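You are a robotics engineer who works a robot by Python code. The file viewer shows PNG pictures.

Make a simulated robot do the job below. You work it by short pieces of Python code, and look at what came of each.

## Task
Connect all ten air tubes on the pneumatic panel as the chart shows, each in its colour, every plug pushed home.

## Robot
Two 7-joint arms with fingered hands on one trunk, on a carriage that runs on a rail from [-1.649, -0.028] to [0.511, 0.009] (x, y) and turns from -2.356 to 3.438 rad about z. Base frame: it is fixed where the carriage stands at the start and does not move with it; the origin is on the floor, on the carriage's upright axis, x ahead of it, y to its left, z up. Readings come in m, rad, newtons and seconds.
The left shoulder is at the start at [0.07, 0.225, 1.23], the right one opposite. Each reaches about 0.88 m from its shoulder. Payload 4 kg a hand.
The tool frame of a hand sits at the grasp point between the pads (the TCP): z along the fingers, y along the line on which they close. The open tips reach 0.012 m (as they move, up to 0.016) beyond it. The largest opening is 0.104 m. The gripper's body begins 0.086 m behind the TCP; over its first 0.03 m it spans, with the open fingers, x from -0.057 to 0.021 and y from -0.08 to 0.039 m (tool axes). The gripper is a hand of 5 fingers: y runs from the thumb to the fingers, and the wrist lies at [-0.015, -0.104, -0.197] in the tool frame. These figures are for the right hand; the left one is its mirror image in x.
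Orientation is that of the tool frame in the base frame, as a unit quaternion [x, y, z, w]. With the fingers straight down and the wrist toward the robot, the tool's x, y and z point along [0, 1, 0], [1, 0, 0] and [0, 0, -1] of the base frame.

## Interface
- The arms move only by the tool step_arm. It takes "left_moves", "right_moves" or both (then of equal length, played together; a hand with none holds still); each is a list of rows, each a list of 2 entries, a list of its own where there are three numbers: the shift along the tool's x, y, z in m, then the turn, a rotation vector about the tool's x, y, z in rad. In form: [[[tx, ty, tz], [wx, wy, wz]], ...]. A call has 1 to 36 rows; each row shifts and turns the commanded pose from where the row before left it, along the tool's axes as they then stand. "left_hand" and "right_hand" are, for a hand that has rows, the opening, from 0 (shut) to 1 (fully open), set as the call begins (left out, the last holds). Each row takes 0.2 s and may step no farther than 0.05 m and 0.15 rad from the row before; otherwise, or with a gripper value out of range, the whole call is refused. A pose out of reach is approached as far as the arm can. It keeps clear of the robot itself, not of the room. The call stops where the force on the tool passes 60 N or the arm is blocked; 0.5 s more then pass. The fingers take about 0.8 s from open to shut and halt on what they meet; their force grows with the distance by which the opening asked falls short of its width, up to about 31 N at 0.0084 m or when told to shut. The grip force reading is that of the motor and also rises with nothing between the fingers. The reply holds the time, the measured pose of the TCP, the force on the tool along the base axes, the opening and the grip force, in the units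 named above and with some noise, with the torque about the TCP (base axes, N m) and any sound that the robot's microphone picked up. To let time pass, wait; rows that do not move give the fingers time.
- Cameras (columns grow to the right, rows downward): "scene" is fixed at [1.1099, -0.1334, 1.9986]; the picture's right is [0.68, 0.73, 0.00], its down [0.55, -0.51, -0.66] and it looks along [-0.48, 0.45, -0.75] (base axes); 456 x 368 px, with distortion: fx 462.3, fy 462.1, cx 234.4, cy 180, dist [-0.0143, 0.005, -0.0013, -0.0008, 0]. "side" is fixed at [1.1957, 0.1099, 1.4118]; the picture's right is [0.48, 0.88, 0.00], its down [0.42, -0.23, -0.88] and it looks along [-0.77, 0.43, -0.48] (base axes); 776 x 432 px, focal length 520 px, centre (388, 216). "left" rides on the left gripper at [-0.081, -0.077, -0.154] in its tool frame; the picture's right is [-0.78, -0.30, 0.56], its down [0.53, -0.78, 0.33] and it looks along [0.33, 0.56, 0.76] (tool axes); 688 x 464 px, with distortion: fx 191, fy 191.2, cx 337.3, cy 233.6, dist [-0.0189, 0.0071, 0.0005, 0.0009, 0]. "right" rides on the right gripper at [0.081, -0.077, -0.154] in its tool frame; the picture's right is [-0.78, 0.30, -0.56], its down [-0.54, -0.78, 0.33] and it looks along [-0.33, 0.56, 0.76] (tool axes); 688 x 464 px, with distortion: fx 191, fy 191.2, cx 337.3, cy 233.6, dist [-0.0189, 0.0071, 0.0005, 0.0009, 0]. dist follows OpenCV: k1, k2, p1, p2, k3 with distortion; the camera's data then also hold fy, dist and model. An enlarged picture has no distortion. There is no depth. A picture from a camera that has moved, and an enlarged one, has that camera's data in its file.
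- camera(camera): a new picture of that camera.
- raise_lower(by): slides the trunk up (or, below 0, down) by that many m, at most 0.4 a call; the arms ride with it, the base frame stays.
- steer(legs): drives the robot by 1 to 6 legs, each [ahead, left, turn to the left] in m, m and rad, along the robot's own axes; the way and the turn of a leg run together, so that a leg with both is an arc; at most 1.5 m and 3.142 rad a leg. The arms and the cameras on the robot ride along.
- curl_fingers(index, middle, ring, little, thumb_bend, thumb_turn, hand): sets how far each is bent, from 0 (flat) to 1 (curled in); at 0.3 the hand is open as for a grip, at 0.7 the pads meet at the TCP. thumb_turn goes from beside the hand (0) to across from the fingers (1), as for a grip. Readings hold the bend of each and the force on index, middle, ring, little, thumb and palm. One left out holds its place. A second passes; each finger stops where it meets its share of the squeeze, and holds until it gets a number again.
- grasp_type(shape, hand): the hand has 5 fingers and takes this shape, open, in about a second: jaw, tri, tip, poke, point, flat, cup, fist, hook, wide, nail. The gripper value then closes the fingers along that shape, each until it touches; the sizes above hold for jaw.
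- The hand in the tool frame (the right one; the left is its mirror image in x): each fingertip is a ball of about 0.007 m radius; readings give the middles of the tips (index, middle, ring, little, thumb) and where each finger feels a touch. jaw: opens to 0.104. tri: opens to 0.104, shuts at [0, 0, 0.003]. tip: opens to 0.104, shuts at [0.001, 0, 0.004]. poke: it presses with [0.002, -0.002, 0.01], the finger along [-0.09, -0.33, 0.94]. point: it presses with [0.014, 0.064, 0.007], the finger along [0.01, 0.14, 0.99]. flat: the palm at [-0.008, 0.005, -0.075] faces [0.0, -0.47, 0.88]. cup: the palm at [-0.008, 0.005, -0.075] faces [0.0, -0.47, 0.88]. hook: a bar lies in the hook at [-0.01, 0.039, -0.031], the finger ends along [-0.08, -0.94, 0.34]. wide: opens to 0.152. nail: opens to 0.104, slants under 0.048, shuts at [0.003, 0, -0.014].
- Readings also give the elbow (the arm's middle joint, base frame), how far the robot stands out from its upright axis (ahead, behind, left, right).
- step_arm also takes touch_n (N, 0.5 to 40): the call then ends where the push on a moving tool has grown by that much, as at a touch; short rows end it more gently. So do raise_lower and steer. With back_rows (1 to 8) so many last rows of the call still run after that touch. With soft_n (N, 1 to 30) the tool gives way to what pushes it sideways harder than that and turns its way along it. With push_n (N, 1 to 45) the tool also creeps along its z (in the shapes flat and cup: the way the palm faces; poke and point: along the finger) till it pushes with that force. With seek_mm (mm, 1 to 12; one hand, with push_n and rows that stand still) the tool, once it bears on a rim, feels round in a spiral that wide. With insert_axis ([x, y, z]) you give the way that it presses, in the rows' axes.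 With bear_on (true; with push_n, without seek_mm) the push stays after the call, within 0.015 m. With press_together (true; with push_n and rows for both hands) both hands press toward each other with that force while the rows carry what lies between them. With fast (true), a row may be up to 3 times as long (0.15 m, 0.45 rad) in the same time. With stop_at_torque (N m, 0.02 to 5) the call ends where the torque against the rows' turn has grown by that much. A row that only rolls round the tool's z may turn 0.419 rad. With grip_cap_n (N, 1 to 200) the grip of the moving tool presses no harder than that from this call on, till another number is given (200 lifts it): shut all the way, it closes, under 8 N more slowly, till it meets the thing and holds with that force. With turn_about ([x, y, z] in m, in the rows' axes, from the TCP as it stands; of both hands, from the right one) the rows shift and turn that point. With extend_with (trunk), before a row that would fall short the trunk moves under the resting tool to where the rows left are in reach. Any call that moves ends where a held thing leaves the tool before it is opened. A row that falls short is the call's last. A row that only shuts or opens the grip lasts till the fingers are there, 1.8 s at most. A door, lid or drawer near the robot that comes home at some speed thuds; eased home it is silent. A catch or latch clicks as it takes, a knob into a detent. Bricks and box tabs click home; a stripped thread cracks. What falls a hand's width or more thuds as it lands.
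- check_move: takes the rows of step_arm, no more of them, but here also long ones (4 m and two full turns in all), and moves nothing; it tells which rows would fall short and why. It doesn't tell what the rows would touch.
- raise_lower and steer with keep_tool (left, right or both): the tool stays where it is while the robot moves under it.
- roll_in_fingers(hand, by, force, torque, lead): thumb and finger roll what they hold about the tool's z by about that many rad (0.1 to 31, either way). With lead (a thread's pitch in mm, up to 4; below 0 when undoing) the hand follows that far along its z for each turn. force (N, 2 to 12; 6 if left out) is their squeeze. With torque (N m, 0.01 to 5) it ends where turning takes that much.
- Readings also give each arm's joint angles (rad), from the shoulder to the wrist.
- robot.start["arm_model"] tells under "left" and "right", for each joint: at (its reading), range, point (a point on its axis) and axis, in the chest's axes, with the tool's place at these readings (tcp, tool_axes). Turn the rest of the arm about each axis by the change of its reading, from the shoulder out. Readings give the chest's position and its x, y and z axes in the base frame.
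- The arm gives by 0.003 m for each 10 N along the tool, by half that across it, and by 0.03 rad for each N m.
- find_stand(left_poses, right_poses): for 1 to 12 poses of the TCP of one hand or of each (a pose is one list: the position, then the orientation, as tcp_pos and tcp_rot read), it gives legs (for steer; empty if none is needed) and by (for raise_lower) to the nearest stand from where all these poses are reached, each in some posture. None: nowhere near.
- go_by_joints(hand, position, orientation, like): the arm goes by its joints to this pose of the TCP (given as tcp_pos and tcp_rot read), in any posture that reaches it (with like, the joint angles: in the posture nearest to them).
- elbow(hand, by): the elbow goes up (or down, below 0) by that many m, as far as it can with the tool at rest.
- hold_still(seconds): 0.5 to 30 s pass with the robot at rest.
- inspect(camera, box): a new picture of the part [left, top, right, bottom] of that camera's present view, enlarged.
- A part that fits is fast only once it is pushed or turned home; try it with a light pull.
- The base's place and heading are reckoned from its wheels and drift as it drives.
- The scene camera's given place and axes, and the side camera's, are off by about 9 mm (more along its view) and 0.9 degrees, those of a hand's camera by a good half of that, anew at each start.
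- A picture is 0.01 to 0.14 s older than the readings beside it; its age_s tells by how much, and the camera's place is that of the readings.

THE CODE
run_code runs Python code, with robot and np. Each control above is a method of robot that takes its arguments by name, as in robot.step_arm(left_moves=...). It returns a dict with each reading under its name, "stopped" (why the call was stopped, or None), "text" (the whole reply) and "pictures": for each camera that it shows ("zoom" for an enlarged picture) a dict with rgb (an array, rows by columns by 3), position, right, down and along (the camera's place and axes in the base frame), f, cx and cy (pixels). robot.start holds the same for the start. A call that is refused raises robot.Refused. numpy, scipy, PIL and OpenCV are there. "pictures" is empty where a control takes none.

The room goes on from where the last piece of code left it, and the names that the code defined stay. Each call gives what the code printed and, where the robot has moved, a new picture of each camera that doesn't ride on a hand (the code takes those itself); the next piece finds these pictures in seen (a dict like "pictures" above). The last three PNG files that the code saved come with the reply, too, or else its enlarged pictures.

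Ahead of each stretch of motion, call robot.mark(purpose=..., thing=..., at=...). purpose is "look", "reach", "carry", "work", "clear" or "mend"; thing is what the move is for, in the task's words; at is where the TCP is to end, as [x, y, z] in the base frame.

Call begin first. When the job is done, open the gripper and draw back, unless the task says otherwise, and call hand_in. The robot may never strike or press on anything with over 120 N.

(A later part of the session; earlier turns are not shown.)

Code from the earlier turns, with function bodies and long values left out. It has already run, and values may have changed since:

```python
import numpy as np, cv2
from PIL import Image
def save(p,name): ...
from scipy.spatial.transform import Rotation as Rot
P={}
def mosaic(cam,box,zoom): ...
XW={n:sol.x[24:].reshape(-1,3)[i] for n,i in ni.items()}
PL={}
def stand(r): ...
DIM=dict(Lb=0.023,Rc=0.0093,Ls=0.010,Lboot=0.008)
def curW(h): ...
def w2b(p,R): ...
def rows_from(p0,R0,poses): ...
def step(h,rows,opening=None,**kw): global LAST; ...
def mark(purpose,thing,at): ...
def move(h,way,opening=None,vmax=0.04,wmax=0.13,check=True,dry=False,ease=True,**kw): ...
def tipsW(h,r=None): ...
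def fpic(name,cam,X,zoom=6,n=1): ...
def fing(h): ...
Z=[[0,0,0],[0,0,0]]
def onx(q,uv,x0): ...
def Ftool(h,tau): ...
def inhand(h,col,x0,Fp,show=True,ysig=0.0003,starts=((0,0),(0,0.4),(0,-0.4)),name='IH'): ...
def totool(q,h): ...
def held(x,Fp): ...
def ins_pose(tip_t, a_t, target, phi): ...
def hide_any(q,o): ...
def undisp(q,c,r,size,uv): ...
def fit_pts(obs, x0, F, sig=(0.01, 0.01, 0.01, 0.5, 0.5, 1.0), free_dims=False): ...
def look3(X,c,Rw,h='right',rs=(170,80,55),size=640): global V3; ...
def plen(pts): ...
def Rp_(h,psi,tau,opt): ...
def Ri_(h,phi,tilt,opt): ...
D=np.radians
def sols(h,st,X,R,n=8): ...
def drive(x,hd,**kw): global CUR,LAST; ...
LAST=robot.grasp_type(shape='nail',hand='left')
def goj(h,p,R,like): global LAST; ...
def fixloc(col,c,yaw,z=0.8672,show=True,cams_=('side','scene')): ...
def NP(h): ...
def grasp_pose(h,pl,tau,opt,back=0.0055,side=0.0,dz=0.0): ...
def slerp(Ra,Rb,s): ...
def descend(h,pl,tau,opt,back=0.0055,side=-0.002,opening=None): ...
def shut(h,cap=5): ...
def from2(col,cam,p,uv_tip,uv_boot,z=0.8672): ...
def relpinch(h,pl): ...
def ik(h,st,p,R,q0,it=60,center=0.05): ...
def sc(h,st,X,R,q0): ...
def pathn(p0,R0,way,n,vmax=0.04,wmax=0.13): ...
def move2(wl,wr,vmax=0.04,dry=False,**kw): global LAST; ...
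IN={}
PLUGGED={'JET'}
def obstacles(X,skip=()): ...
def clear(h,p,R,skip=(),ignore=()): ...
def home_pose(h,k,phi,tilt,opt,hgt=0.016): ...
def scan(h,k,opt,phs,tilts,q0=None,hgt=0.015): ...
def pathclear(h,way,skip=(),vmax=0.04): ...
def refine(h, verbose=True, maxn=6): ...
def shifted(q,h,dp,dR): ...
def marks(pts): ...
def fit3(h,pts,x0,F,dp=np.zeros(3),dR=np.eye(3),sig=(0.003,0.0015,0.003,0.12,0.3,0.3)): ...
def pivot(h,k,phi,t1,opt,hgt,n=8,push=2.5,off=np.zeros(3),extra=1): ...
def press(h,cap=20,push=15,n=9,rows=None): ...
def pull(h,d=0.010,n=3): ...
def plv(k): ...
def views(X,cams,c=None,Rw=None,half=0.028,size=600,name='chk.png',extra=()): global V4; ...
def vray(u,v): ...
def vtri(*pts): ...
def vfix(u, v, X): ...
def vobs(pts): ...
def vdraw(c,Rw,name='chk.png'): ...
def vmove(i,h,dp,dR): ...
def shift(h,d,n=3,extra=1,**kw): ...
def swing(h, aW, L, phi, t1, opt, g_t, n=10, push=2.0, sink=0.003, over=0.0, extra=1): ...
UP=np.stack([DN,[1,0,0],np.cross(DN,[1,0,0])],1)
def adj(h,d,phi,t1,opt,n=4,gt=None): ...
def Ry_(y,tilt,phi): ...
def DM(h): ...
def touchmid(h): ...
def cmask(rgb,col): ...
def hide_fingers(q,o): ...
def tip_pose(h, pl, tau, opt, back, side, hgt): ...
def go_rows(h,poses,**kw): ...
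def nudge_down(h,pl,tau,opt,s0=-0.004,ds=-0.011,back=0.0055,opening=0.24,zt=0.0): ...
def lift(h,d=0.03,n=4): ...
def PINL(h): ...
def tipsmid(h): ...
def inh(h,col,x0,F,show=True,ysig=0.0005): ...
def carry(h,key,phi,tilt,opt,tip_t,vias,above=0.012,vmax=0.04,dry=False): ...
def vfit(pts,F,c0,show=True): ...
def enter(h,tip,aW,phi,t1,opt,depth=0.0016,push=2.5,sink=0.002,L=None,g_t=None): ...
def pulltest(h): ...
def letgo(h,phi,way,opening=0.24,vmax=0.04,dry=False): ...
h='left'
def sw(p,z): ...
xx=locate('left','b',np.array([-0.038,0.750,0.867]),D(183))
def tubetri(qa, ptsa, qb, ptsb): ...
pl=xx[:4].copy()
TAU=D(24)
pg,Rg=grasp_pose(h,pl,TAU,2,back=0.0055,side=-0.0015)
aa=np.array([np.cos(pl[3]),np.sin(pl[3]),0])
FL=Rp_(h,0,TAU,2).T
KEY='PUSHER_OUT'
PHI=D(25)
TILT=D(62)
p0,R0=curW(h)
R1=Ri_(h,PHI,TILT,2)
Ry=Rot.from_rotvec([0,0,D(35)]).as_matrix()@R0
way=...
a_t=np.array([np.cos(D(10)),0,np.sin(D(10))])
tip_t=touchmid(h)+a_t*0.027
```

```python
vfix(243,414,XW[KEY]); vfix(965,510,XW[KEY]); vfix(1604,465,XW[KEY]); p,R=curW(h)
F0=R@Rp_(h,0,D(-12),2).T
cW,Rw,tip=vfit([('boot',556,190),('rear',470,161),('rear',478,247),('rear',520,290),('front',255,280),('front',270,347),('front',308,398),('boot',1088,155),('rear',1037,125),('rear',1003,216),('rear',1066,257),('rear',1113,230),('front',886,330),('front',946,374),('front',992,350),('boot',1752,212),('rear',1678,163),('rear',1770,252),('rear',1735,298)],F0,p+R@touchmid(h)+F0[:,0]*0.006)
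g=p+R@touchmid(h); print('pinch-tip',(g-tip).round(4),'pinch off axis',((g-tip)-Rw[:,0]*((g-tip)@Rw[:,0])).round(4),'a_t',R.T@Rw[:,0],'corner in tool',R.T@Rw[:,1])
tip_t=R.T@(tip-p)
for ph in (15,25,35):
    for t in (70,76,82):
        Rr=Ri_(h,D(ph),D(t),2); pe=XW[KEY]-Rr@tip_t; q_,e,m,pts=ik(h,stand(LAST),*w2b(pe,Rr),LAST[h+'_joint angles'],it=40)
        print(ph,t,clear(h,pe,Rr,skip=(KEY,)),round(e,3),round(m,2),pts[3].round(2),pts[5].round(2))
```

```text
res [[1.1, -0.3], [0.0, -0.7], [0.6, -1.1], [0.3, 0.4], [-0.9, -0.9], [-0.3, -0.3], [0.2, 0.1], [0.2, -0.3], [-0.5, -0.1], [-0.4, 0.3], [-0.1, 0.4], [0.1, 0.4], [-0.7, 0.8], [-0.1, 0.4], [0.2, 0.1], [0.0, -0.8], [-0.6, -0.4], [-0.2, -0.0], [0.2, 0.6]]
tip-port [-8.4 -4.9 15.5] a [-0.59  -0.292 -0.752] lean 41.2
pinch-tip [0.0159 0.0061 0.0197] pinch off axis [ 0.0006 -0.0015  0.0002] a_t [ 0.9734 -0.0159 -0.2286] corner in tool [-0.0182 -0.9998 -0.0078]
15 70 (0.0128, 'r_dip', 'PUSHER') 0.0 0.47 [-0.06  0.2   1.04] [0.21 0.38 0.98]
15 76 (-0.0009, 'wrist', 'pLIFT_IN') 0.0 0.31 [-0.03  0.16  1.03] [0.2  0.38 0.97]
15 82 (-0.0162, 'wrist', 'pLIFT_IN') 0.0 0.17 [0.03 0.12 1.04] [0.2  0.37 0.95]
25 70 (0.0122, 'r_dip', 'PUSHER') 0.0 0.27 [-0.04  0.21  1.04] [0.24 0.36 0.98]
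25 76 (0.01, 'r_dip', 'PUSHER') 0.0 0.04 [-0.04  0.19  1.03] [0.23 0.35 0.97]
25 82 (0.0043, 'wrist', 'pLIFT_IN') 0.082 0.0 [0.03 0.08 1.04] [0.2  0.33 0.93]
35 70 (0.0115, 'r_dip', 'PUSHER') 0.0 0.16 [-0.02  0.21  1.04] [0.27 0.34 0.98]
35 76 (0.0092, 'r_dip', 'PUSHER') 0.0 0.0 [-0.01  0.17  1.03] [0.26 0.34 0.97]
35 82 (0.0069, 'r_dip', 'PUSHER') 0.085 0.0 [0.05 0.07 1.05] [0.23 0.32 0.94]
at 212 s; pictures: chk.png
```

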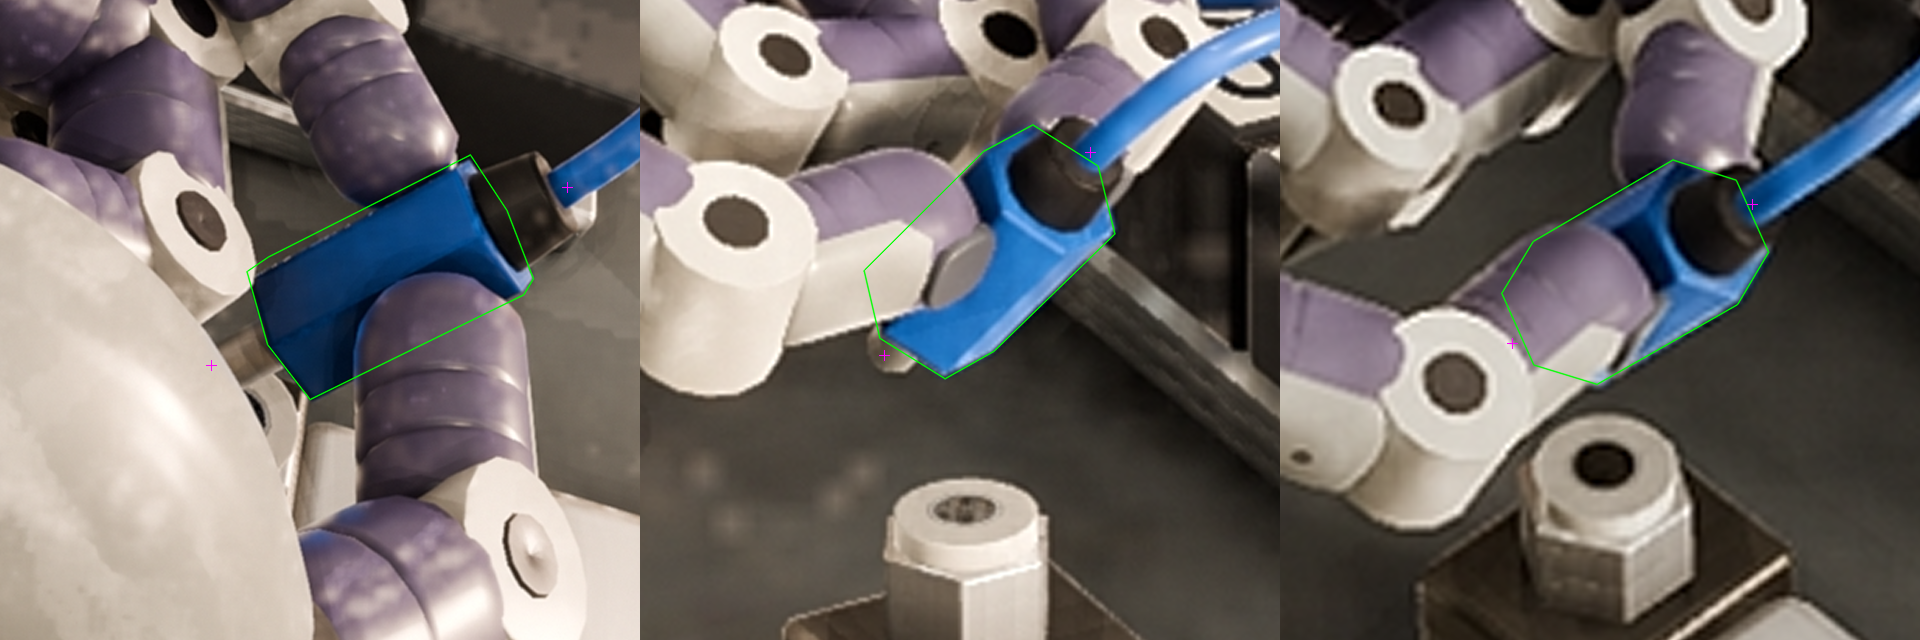

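```python
def tipto(h,tip,Rw,phi,tilt,opt,above,vmax=0.01):
    # carry the measured tip to the port, turning the hand; gives the expected plug pose
    p,R=curW(h); tip_t=R.T@(tip-p); R1=Ri_(h,phi,tilt,opt); tg=XW[KEY]+[0,0,above]
    move(h,[(tg-R1@tip_t,R1)],vmax=vmax,wmax=0.08); R2=R1@R.T@Rw
    return tg-R2[:,0]*(0.012+DIM['Ls']),R2
PHI=D(22); c2,R2=tipto(h,tip,Rw,PHI,D(70),2,0.004)
views(XW[KEY]+[0.004,0.002,0.013],['left','side','scene'],c2,R2,half=0.027,size=640)
```

```text
t 213.3 stopped None | pos [0.3627, 0.5314, 0.9364] F [0.2, -0.3, -0.5] T [0.01, -0.02, 0.0] open 0.0079 grip 2.9
   q [0.565, 0.204, -1.412, 1.382, -0.798, -0.86, 3.005] elbow [-0.0757, 0.3015, 1.0827] chest [0.1484, 0.0016, 1.3652] base [0.1468, 0.0027, 1.384]
    ['left_touch: [[-0.003, 0.0046, -0.0098], -, -, -, [-0.002, -0.0081, -0.0102]]', "left joints allow a turn about the tool's z of: [0.349, -2.443]", 'stops so far: 1, the hardest at 72 N']
at 213 s; pictures: scene, side, chk.png
```

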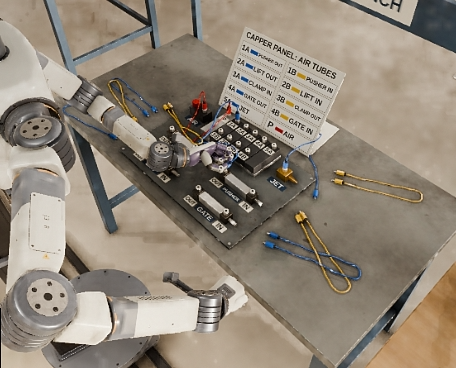

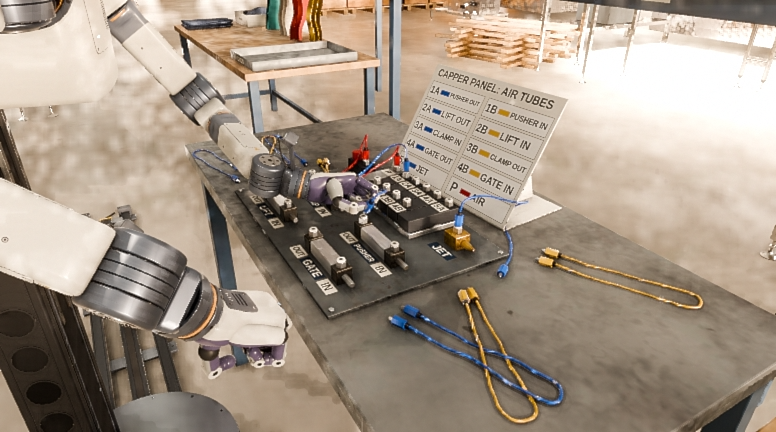

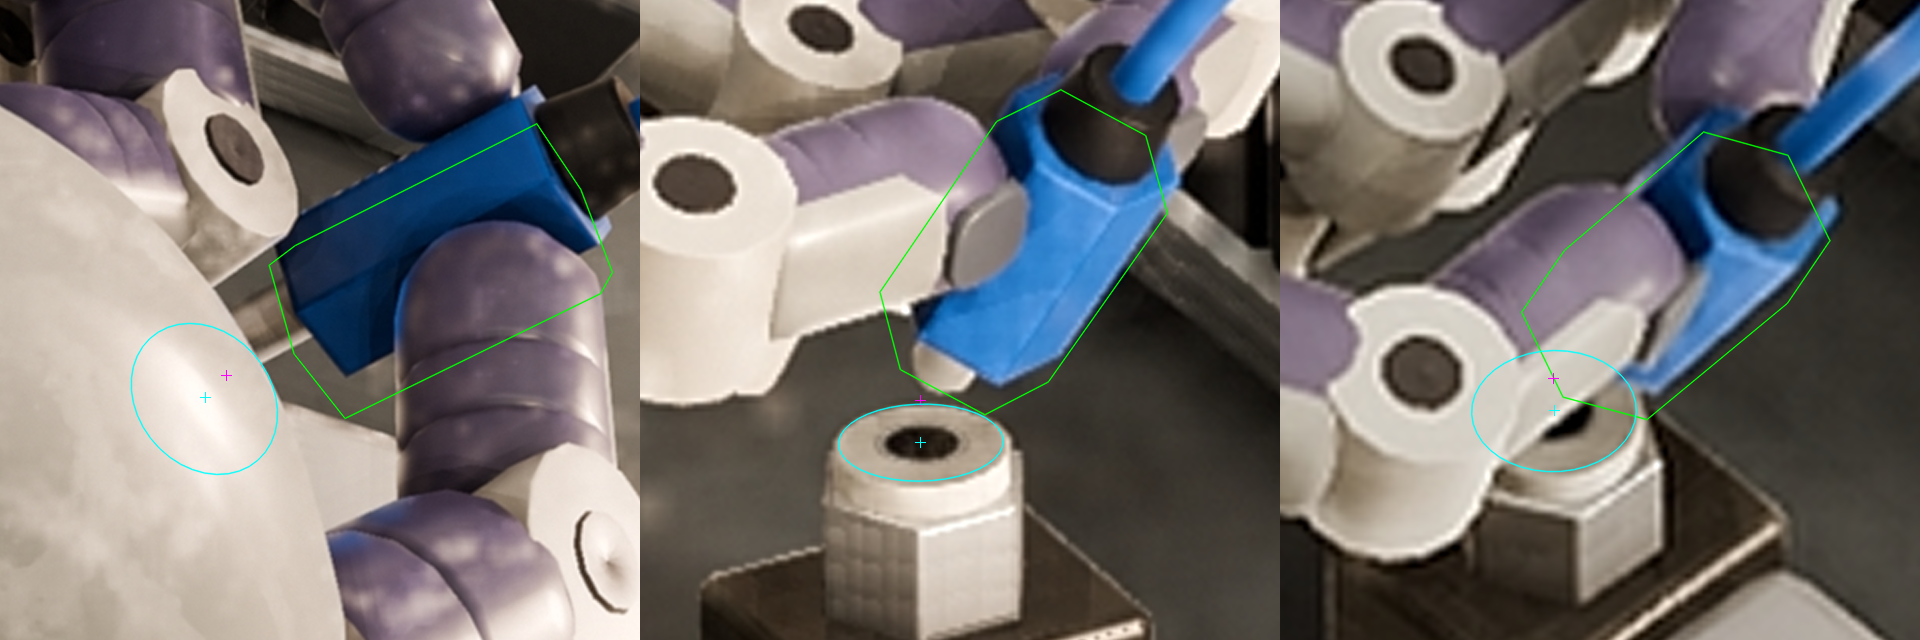

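```python
dp,dR=refine(h); vmove(0,h,dp,dR); vfix(921,442,XW[KEY]); vfix(1562,418,XW[KEY]); p,R=curW(h)
cW,Rw,tip=vfit([('rear',537,87),('rear',547,175),('rear',595,245),('front',277,240),('front',297,312),('front',347,377),('boot',1130,85),('tip',938,382),('rear',1063,73),('rear',1037,165),('rear',1120,203),('rear',1177,165),('front',922,340),('front',1000,386),('front',1060,352),('boot',1797,155),('rear',1835,200),('rear',1790,262),('rear',1716,247),('front',1650,395)],R2,c2+[0,0.002,0.002])
print(Rot.from_matrix(Ri_(h,PHI,D(70),2).T@R).as_rotvec())
q0=np.array(LAST[h+'_joint angles'])
for ph,t in ((22,70),(15,70),(15,66),(10,66),(18,66)):
    Rr=Ri_(h,D(ph),D(t),2); tip_t=R.T@(tip-p); pe=XW[KEY]-Rr@tip_t; ph_,Rh=home_pose(h,KEY,D(ph),D(t),2,0.012)
    print(ph,t,clear(h,pe,Rr,skip=(KEY,)),clear(h,ph_,Rh,skip=(KEY,)),ik(h,stand(LAST),*w2b(pe,Rr),q0,it=20,center=0)[0].round(2))
```

```text
refine ['CLAMP_IN', '3B', '2B', 'PUSHER_IN', '4B', '1B'] [ 1.9 -0.6 -0.  -0.4 -0.4 -0. ] +- [0.2 0.1 0.1] rms 0.4
res [[-0.7, -0.8], [-0.1, 0.4], [0.2, 0.1], [-1.0, -0.9], [-0.4, 0.5], [0.1, 0.2], [-0.1, -1.6], [-0.2, -0.4], [0.2, -1.7], [-0.8, -0.5], [-0.4, -0.1], [0.0, 0.4], [-0.5, 0.2], [0.2, -0.2], [0.3, -0.1], [0.4, -0.9], [0.7, 0.7], [1.1, 0.8], [0.1, 0.3], [1.8, 0.4]]
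tip-port [0.8 1.1 6.3] a [-0.458 -0.22  -0.861] lean 30.5
[0.0014 0.0037 0.0021]
22 70 (0.0131, 'r_dip', 'PUSHER') (0.0069, 'l_mcp', 'CLAMP') [ 0.53  0.2  -1.37  1.36 -0.84 -0.83  3.  ]
15 70 (0.0135, 'r_dip', 'PUSHER') (0.0053, 'wrist', 'pLIFT_IN') [ 0.55  0.24 -1.37  1.37 -0.84 -0.68  3.  ]
15 66 (0.0149, 'r_dip', 'PUSHER') (0.0101, 'l_mcp', 'CLAMP') [ 0.62  0.25 -1.45  1.4  -0.7  -0.75  2.92]
10 66 (0.0151, 'r_dip', 'PUSHER') (0.0106, 'l_mcp', 'CLAMP') [ 0.65  0.28 -1.47  1.4  -0.7  -0.65  2.93]
18 66 (0.0147, 'r_dip', 'PUSHER') (0.0102, 'l_mcp', 'CLAMP') [ 0.6   0.23 -1.44  1.4  -0.7  -0.81  2.91]
at 213 s; pictures: chk.png
```

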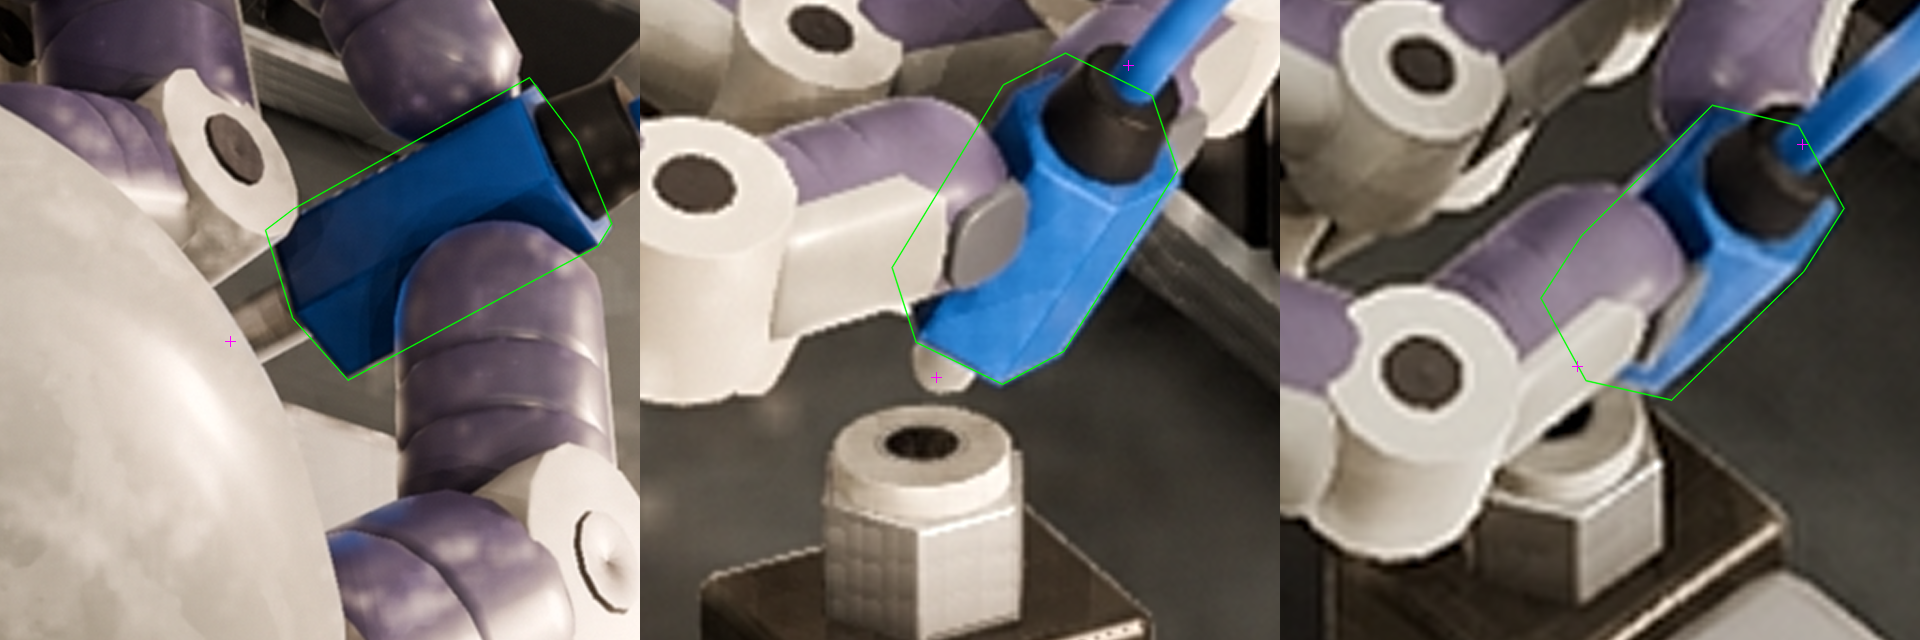

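```python
def enter(h,tip,aW,phi,t1,opt,depth=0.0009,push=1.3,sink=0.0,L=None,over=0.0,doswing=True):
    p,R=curW(h); g_t=touchmid(h)
    L=L or float(np.clip((tip-(p+R@g_t))@aW,0.02,0.031)); d=XW[KEY]-tip-[0,0,depth]
    n=max(2,int(np.ceil(np.linalg.norm(d)/0.004)))
    v=np.stack([np.r_[np.ones(n-1)/(n-1),0]]*2+[np.ones(n)/n],1)
    step(h,[[[float(x) for x in R.T@(d*w)],[0,0,0]] for w in v]+[Z])
    if not doswing: return
    mark('work','plug into port '+KEY,curW(h)[0]-[0,0,0.008])
    lean=np.degrees(np.arccos(-aW[2]))
    swing(h,aW,L,phi,t1,opt,g_t,n=int(np.clip(lean/4+1,3,10)),push=push,sink=sink,over=over)
enter(h,tip,Rw[:,0],PHI,D(67),2,L=0.0265,over=D(2))
views(XW[KEY]+[0,0,0.014],['left','side','scene'],XW[KEY]+[0,0,0.0195],UP,half=0.027,size=640)
```

```text
t 214.0 stopped None | pos [0.3629, 0.5313, 0.9303] F [0.6, -0.2, 0.8] T [-0.03, -0.03, 0.01] open 0.0079 grip 3.0
   q [0.538, 0.195, -1.381, 1.361, -0.831, -0.836, 3.002] elbow [-0.071, 0.2906, 1.0793] chest [0.1485, 0.0017, 1.3647] base [0.1468, 0.0027, 1.384]
    ['left_touch: [[-0.0025, 0.0059, -0.0098], -, -, -, [-0.0019, -0.0078, -0.0099]]', "left joints allow a turn about the tool's z of: [0.349, -2.443]", 'stops so far: 1, the hardest at 72 N']
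clear (0.0138, 'r_dip', 'PUSHER')
t 216.1 stopped None | pos [0.3502, 0.5249, 0.93] F [0.0, -0.1, 0.2] T [0.0, -0.01, -0.03] open 0.008 grip 2.7
   q [0.531, 0.237, -1.381, 1.438, -0.763, -0.867, 2.913] elbow [-0.0876, 0.2953, 1.0781] chest [0.1486, 0.0017, 1.3647] base [0.1468, 0.0026, 1.384]
    ['left_touch: [[-0.0032, 0.0062, -0.0074], -, -, -, [-0.001, -0.008, -0.0076]]', "left joints allow a turn about the tool's z of: [0.524, -2.269]", 'stops so far: 1, the hardest at 72 N']
   tips [-0.0041, 0.0108, -0.0127] [-0.0034, -0.0143, -0.0151] ff [2.5, 0.0, 0.1, 0.0, 4.0, 0.1] tipsW [[0.336, 0.531, 0.9387], [0.3431, 0.5068, 0.9389]]
pinch rel port [-0.001  -0.0003  0.0222]
at 216 s; pictures: scene, side, chk.png
```

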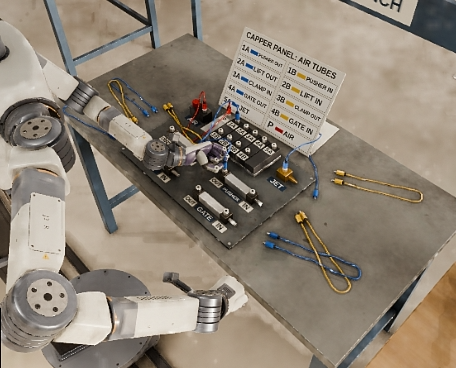

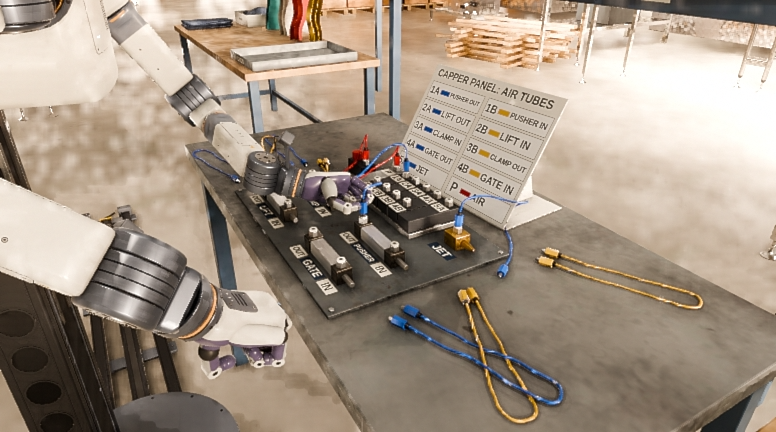

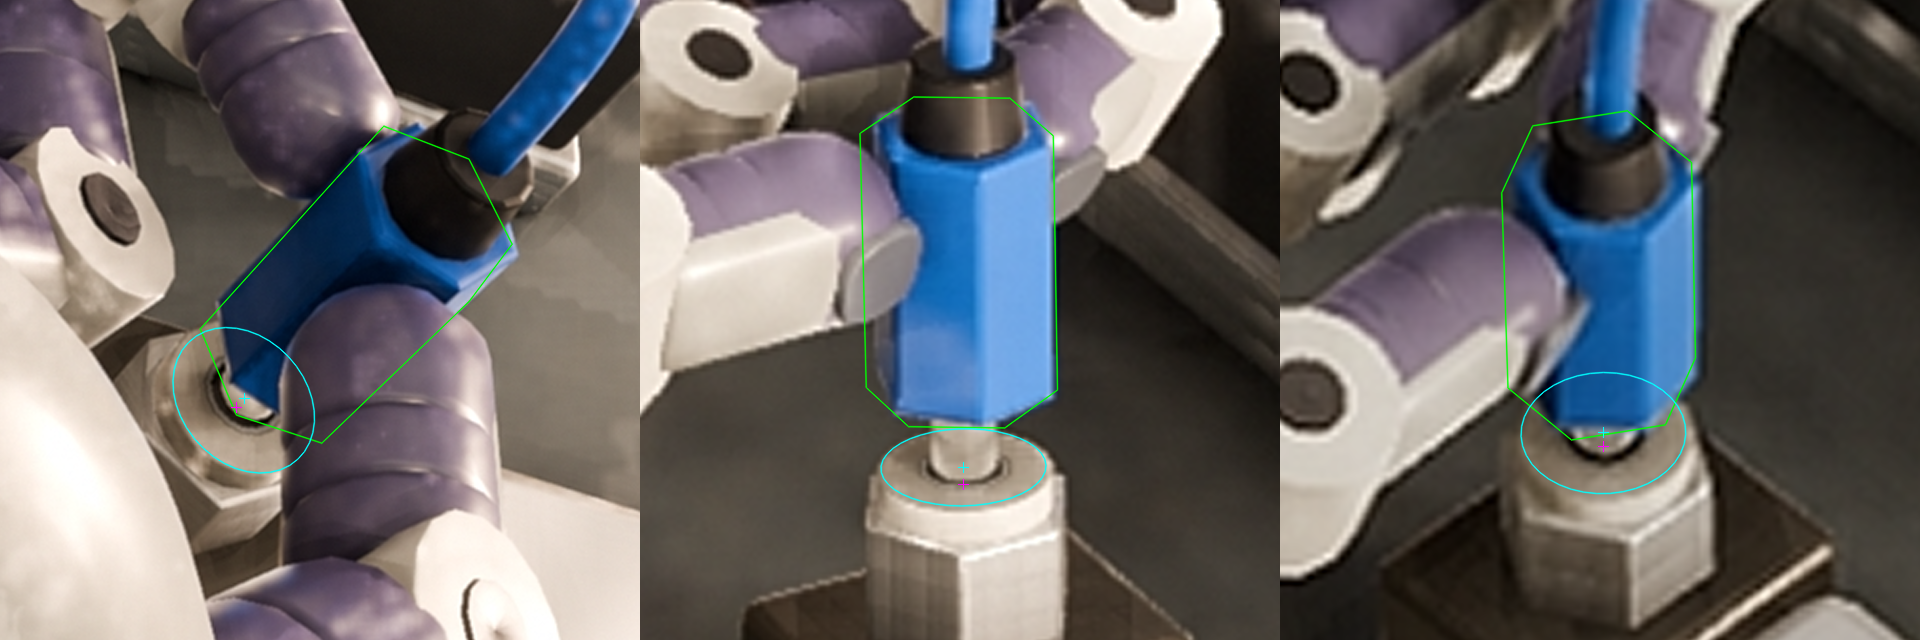

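```python
ok=press(h,20,17,rows=adj(h,[0.0003,0.0001,0],PHI,D(66),2,n=3,gt=touchmid(h))+[Z]*7); print(ok)
views(XW[KEY]+[0,0,0.014],['left','side','scene'],XW[KEY]+[0,0,0.012],UP,half=0.027,size=640)
```

```text
t 218.6 stopped None | pos [0.3482, 0.525, 0.9154] F [-2.8, -1.3, 12.9] T [-0.08, 0.01, 0.01] open 0.0072 grip 20.0
   q [0.517, 0.222, -1.374, 1.386, -0.778, -0.841, 2.929] elbow [-0.0844, 0.2886, 1.0759] chest [0.1472, 0.0005, 1.3653] base [0.1468, 0.0027, 1.384]
    ['left_touch: [[-0.0029, 0.0029, -0.0114], -, -, -, [-0.0023, -0.0093, -0.006]]', "left joints allow a turn about the tool's z of: [0.349, -2.269]", 'stops so far: 1, the hardest at 72 N']
   tips [-0.0042, 0.0078, -0.0178] [-0.0052, -0.0143, -0.0124] ff [23.4, 0.1, 0.1, 0.1, 21.6, 0.0] tipsW [[0.3309, 0.5267, 0.9263], [0.3441, 0.5082, 0.9252]]
moved [ -2.    0.1 -14.6]
False
at 219 s; pictures: scene, side, chk.png
```

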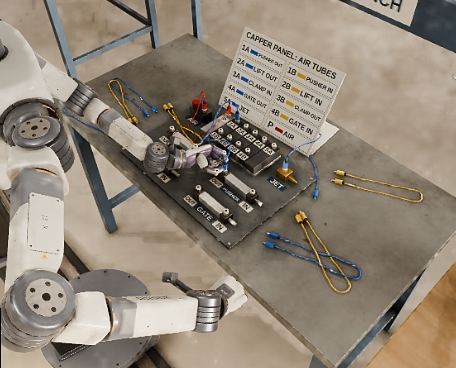

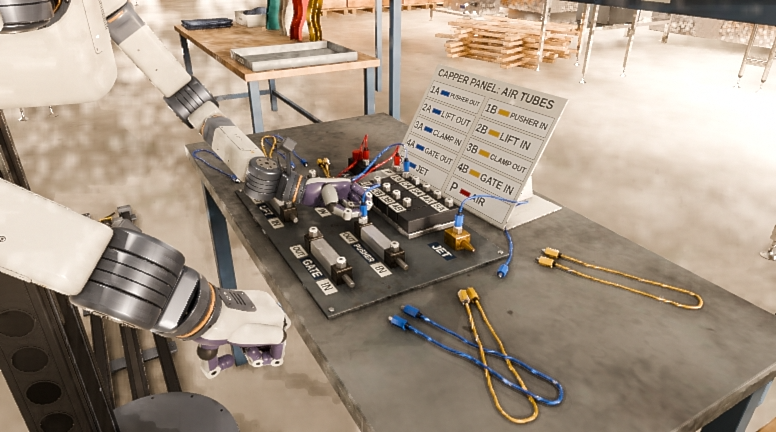

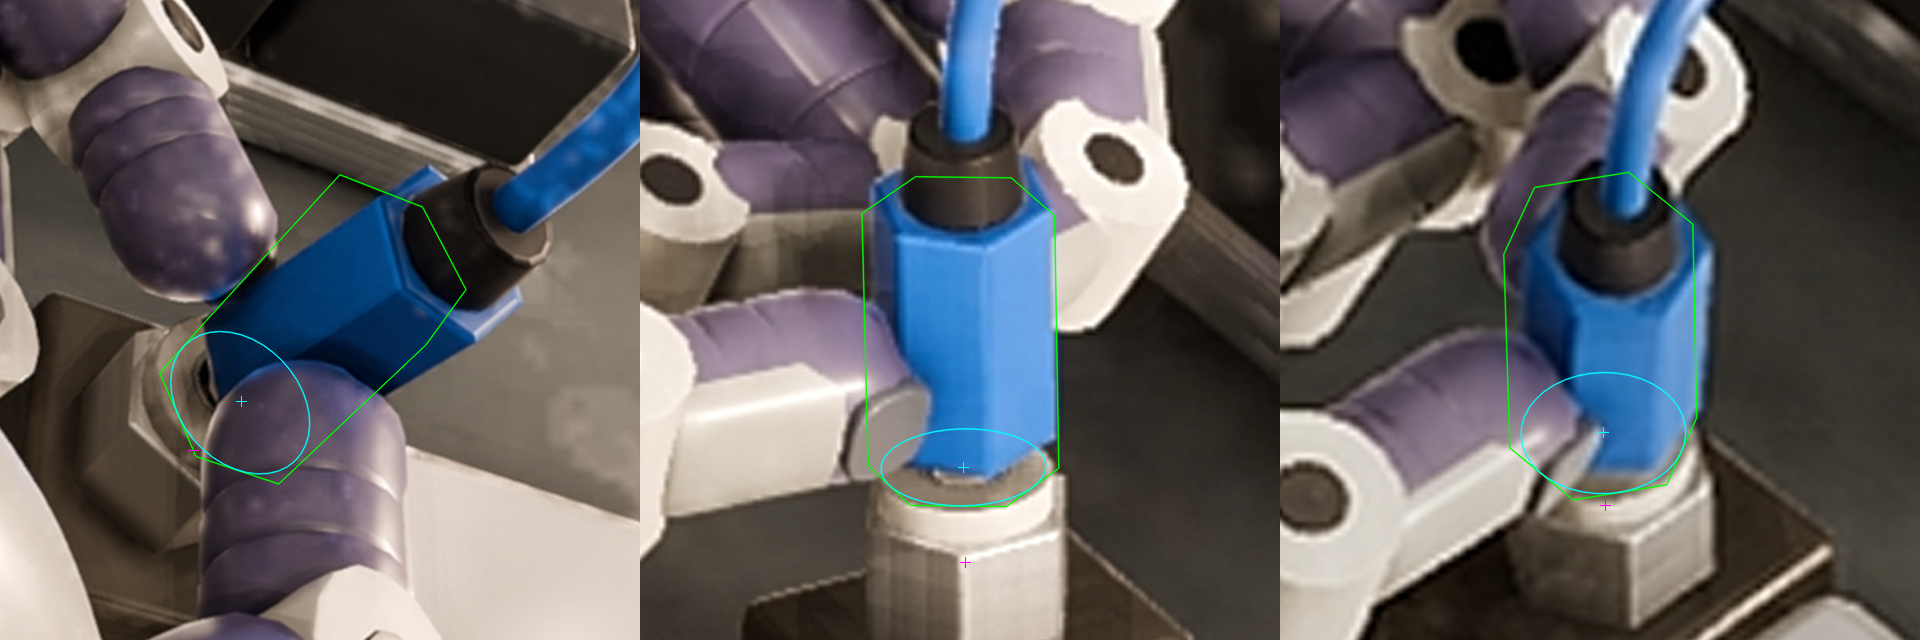

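```python
def unload(h):
    F=np.array(LAST[h+'_wrist_force']); shift(h,[0,0,max(F[2]-0.5,0)/1500],2,extra=1)
def regrip(h,G,phi,tilt,opt,opening=0.21,dp=np.zeros(3),n=4):
    R1=Ri_(h,phi,tilt,opt); p1=G-R1@DM(h)-dp; p0,R0=curW(h)
    print('clear',clear(h,p1,R1,skip=(KEY,)))
    poses=[(p0+(p1-p0)*s,slerp(R0,R1,s)) for s in np.linspace(0,1,n+1)[1:]]
    step(h,[Z]+rows_from(p0,R0,poses),opening=opening); fing(h)
mark('mend','blue plug half in PUSHER OUT',XW[KEY]+[0.01,0.005,0.015])
unload(h); PHI=D(30)
regrip(h,XW[KEY]+[0.0005,0.0002,0.0215],PHI,D(60),2,dp=np.array([0.001,-0.0003,0]))
views(XW[KEY]+[0,0,0.014],['left','side','scene'],XW[KEY]+[0,0,0.016],UP,half=0.027,size=640,extra=tipsW(h)[[0,4]])
```

```text
t 219.7 stopped None | pos [0.3483, 0.523, 0.9189] F [-1.9, -1.8, 3.0] T [-0.02, 0.01, 0.06] open 0.0043 grip 19.5
   q [0.475, 0.215, -1.309, 1.405, -0.784, -0.82, 2.864] elbow [-0.0849, 0.2768, 1.0682] chest [0.1468, 0.0013, 1.3659] base [0.1468, 0.0026, 1.384]
    ['left_touch: [[0.0007, 0.0073, -0.0071], -, -, -, [0.0002, -0.0051, -0.0085]]', "left joints allow a turn about the tool's z of: [0.524, -2.269]", 'stops so far: 1, the hardest at 72 N']
clear (0.0205, 'r_dip', 'PUSHER')
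t 222.3 stopped None | pos [0.3542, 0.528, 0.924] F [-0.1, -0.3, 0.6] T [0.02, 0.04, -0.01] open 0.022 grip 0.0
   q [0.471, 0.129, -1.276, 1.408, -0.674, -1.028, 2.691] elbow [-0.0556, 0.2714, 1.0632] chest [0.1479, 0.0024, 1.3649] base [0.1468, 0.0026, 1.384]
    ["left joints allow a turn about the tool's z of: [3.84, -1.396]", 'stops so far: 1, the hardest at 72 N']
   tips [-0.0016, 0.0176, -0.0127] [-0.0018, -0.0192, -0.0147] ff [0.0, 0.0, 0.1, 0.0, 0.0, 0.1] tipsW [[0.3358, 0.5379, 0.9318], [0.3529, 0.5053, 0.9328]]
at 222 s; pictures: scene, side, chk.png
```

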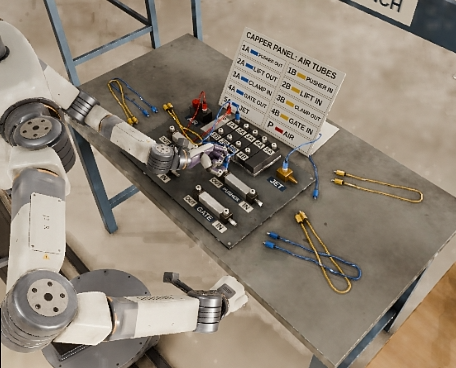

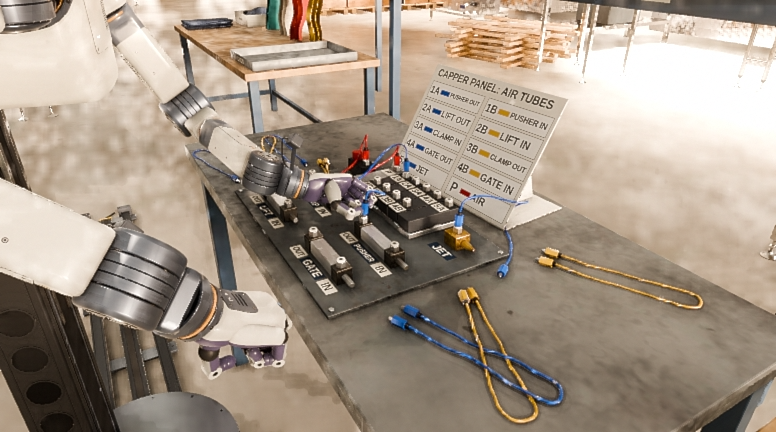

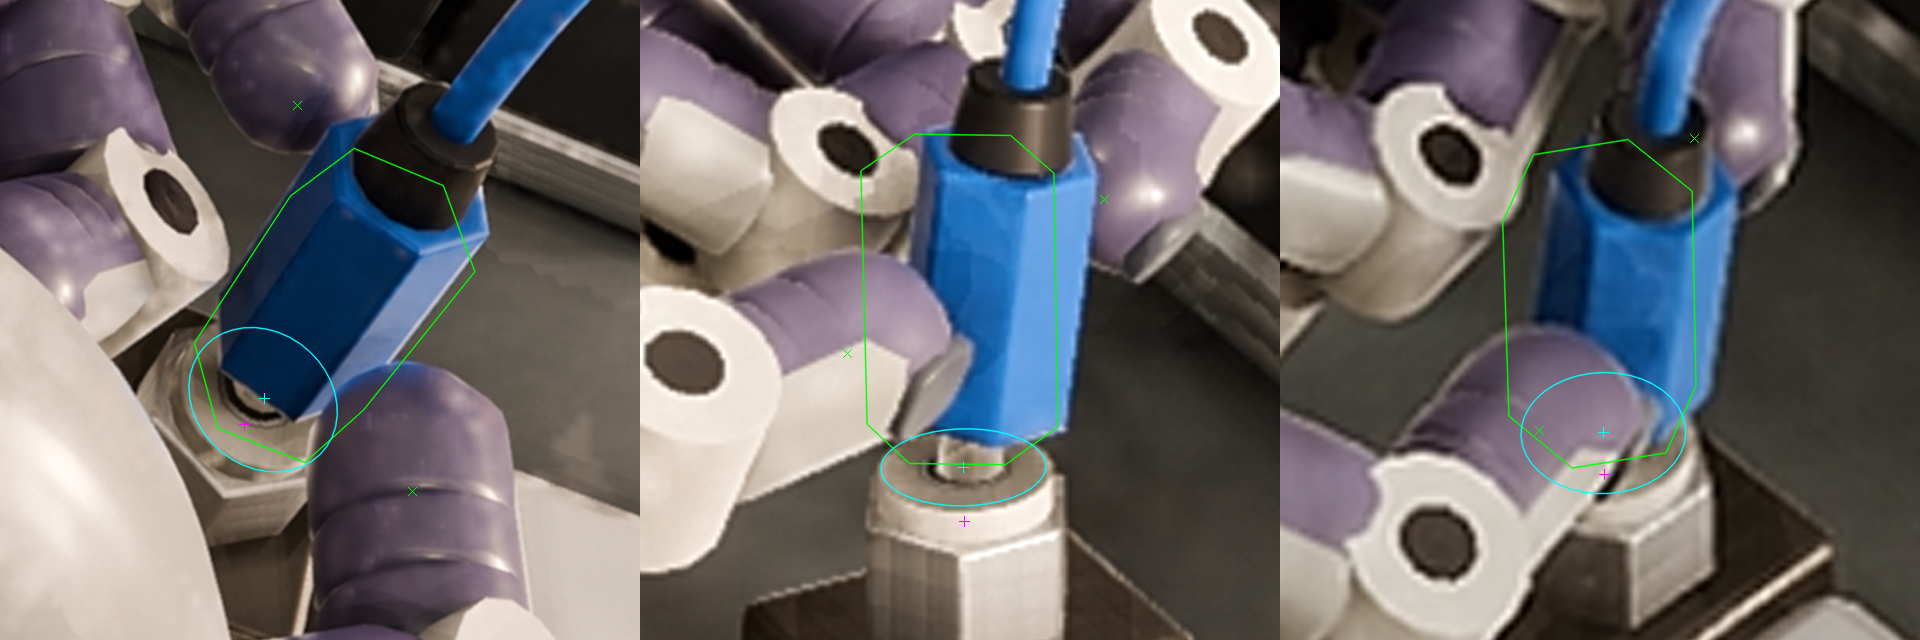

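```python
shift(h,[-0.0012,0.0015,0.004],2,extra=0)
step(h,[Z]*3,opening=0,grip_cap_n=6); fing(h)
mark('work','blue plug into port PUSHER OUT',curW(h)[0]-[0,0,0.008])
ok=press(h,24,18,rows=adj(h,[-0.0009,-0.0030,0],PHI,D(60),2,n=2,gt=touchmid(h))+[Z]*7); print(ok)
views(XW[KEY]+[0,0,0.014],['left','side','scene'],XW[KEY]+[0,0,0.012],UP,half=0.027,size=640)
```

```text
t 223.1 stopped None | pos [0.3525, 0.5292, 0.9281] F [-0.6, -0.2, 0.1] T [0.03, -0.02, 0.0] open 0.022 grip 0.0
   q [0.473, 0.136, -1.271, 1.426, -0.663, -1.033, 2.679] elbow [-0.0547, 0.2743, 1.0631] chest [0.1475, 0.0025, 1.3649] base [0.1468, 0.0027, 1.384]
    ["left joints allow a turn about the tool's z of: [3.84, -1.396]", 'stops so far: 1, the hardest at 72 N']
t 224.8 stopped None | pos [0.353, 0.5291, 0.9279] F [-0.2, -1.8, 0.9] T [-0.01, 0.01, 0.0] open 0.0096 grip 6.5
   q [0.473, 0.134, -1.271, 1.424, -0.665, -1.033, 2.681] elbow [-0.0547, 0.2743, 1.0631] chest [0.1476, 0.0023, 1.3649] base [0.1468, 0.0027, 1.384]
    ['left_touch: [[-0.0027, 0.0061, -0.0117], -, -, -, [-0.0023, -0.0088, -0.0148]]', "left joints allow a turn about the tool's z of: [3.84, -1.396]", 'stops so far: 1, the hardest at 72 N']
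   tips [-0.0042, 0.0106, -0.0142] [-0.0032, -0.0142, -0.0144] ff [5.9, 0.0, 0.1, 0.0, 6.4, 0.1] tipsW [[0.3381, 0.533, 0.9387], [0.3499, 0.5112, 0.9378]]
t 226.9 stopped None | pos [0.3536, 0.5284, 0.9213] F [1.0, 2.5, 17.0] T [-0.05, 0.06, 0.01] open 0.0087 grip 24.0
   q [0.461, 0.124, -1.267, 1.389, -0.7, -1.004, 2.714] elbow [-0.0535, 0.2693, 1.0621] chest [0.148, 0.0004, 1.3664] base [0.1468, 0.0027, 1.384]
    ['left_touch: [[-0.0025, 0.006, -0.0107], -, -, -, [-0.002, -0.0077, -0.0138]]', "left joints allow a turn about the tool's z of: [4.014, -1.396]", 'heard: snap', 'stops so far: 1, the hardest at 72 N']
   tips [-0.0043, 0.0097, -0.0142] [-0.0039, -0.0127, -0.0166] ff [27.4, 0.1, 0.1, 0.1, 21.5, 0.0] tipsW [[0.3391, 0.5315, 0.932], [0.3483, 0.511, 0.9328]]
moved [ 0.6 -0.7 -6.6]
True
at 227 s; pictures: scene, side, chk.png
```

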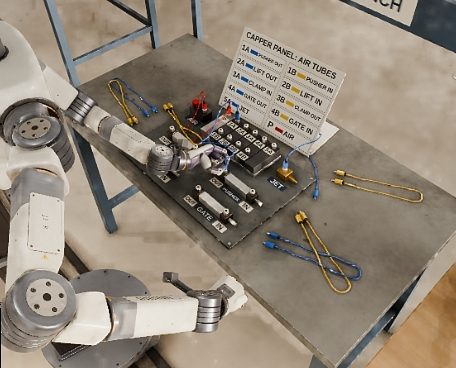

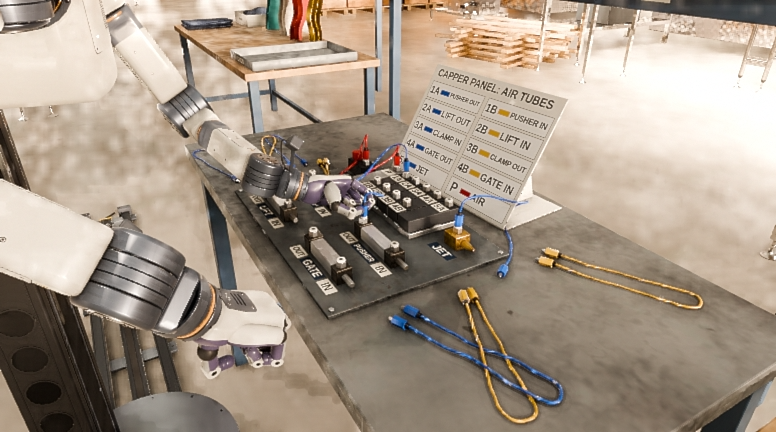

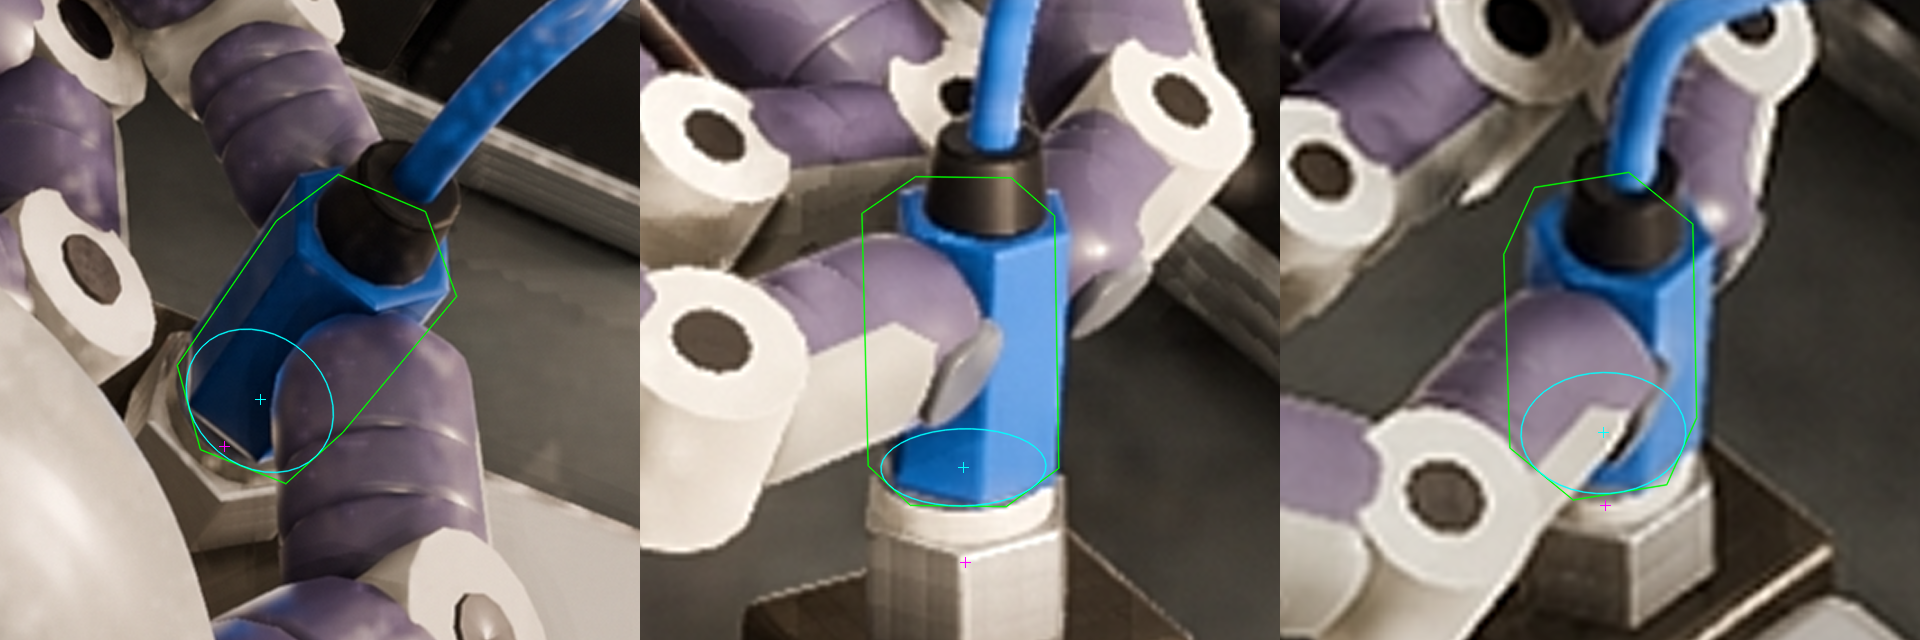

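```python
def pulltest(h):
    d=(max(LAST[h+'_wrist_force'][2],0)+4)/(1500 if h=='left' else 1250)
    pull(h,d,4)
    if LAST[h+'_wrist_force'][2]>-2: pull(h,0.003,1)
    return LAST[h+'_wrist_force'][2]<-1.8
if pulltest(h):
    PLUGGED.add(KEY)
    xC1=fixloc('b',PL['bC1'][0],PL['bC1'][1],cams_=('side',)) if False else np.r_[XW['bC1_t']-0.0212*np.array([np.cos(0.316),np.sin(0.316),0]),0.316]
    pg,Rg=grasp_pose(h,xC1,D(20),1,dz=0.06); NEXT='blue plug for LIFT OUT'
    letgo(h,PHI,[((0.17,0.44,1.05),0.5),((0.0,0.38,1.01),0.9),(pg,Rg)])
    a=mosaic('scene',[50,60,290,220],6); b_=mosaic('side',[180,120,470,260],6)
    Image.fromarray(a['rgb']).save('a.png'); Image.fromarray(b_['rgb']).save('b.png')
```

```text
t 228.2 stopped None | pos [0.3523, 0.5279, 0.9218] F [2.4, 1.5, -0.1] T [0.08, -0.06, 0.04] open 0.006 grip 23.8
   q [0.454, 0.131, -1.258, 1.417, -0.684, -1.019, 2.684] elbow [-0.0563, 0.2687, 1.065] chest [0.1483, 0.002, 1.3645] base [0.1468, 0.0027, 1.384]
    ['left_touch: [[-0.0011, 0.0042, -0.0101], -, -, -, [-0.0009, -0.0075, -0.0146]]', "left joints allow a turn about the tool's z of: [3.84, -1.396]", 'stops so far: 1, the hardest at 72 N']
moved [-1.3 -0.5  0.5]
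t 228.9 stopped None | pos [0.3521, 0.5281, 0.9222] F [2.3, 0.0, -2.3] T [0.07, -0.11, 0.04] open 0.0053 grip 24.0
   q [0.454, 0.133, -1.257, 1.421, -0.679, -1.019, 2.679] elbow [-0.0579, 0.2683, 1.0647] chest [0.1487, 0.0022, 1.3645] base [0.1468, 0.0027, 1.384]
    ['left_touch: [[-0.0023, 0.0044, -0.0101], -, -, -, [-0.0001, -0.0085, -0.0131]]', "left joints allow a turn about the tool's z of: [3.84, -1.396]", 'stops so far: 1, the hardest at 72 N']
moved [-0.2  0.2  0.4]
path clear (0.0297, 'l_pip', 'CLAMP', 0)
17 rows; check: left hand would fall short: row 10, 11, 12 (row 10: joint 4 at its end (1 is at the shoulder); short by 0.016 m and 0.017 rad; another posture of the arm reaches the last pose; with extend_with the robot looks for a place from which the rows are in reach)
left fingertips at the last pose, as now bent (base frame): [[-0.08, 0.366, 0.93], [-0.1, 0.345, 0.969], [-0.118, 0.338, 0.97], [-0.13, 0.333, 0.97], [-0.075, 0.343, 0.932]]
Traceback (most recent call last):
  File "code160", line 10, in <module>
    letgo(h,PHI,[((0.17,0.44,1.05),0.5),((0.0,0.38,1.01),0.9),(pg,Rg)])
    ~~~~~^^^^^^^^^^^^^^^^^^^^^^^^^^^^^^^^^^^^^^^^^^^^^^^^^^^^^^^^^^^^^^
  File "code140", line 6, in letgo
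    if pc[0]<0.002 or not ok: raise RuntimeError('plan')
                              ^^^^^^^^^^^^^^^^^^^^^^^^^^
RuntimeError: plan
at 229 s; pictures: scene, side
```

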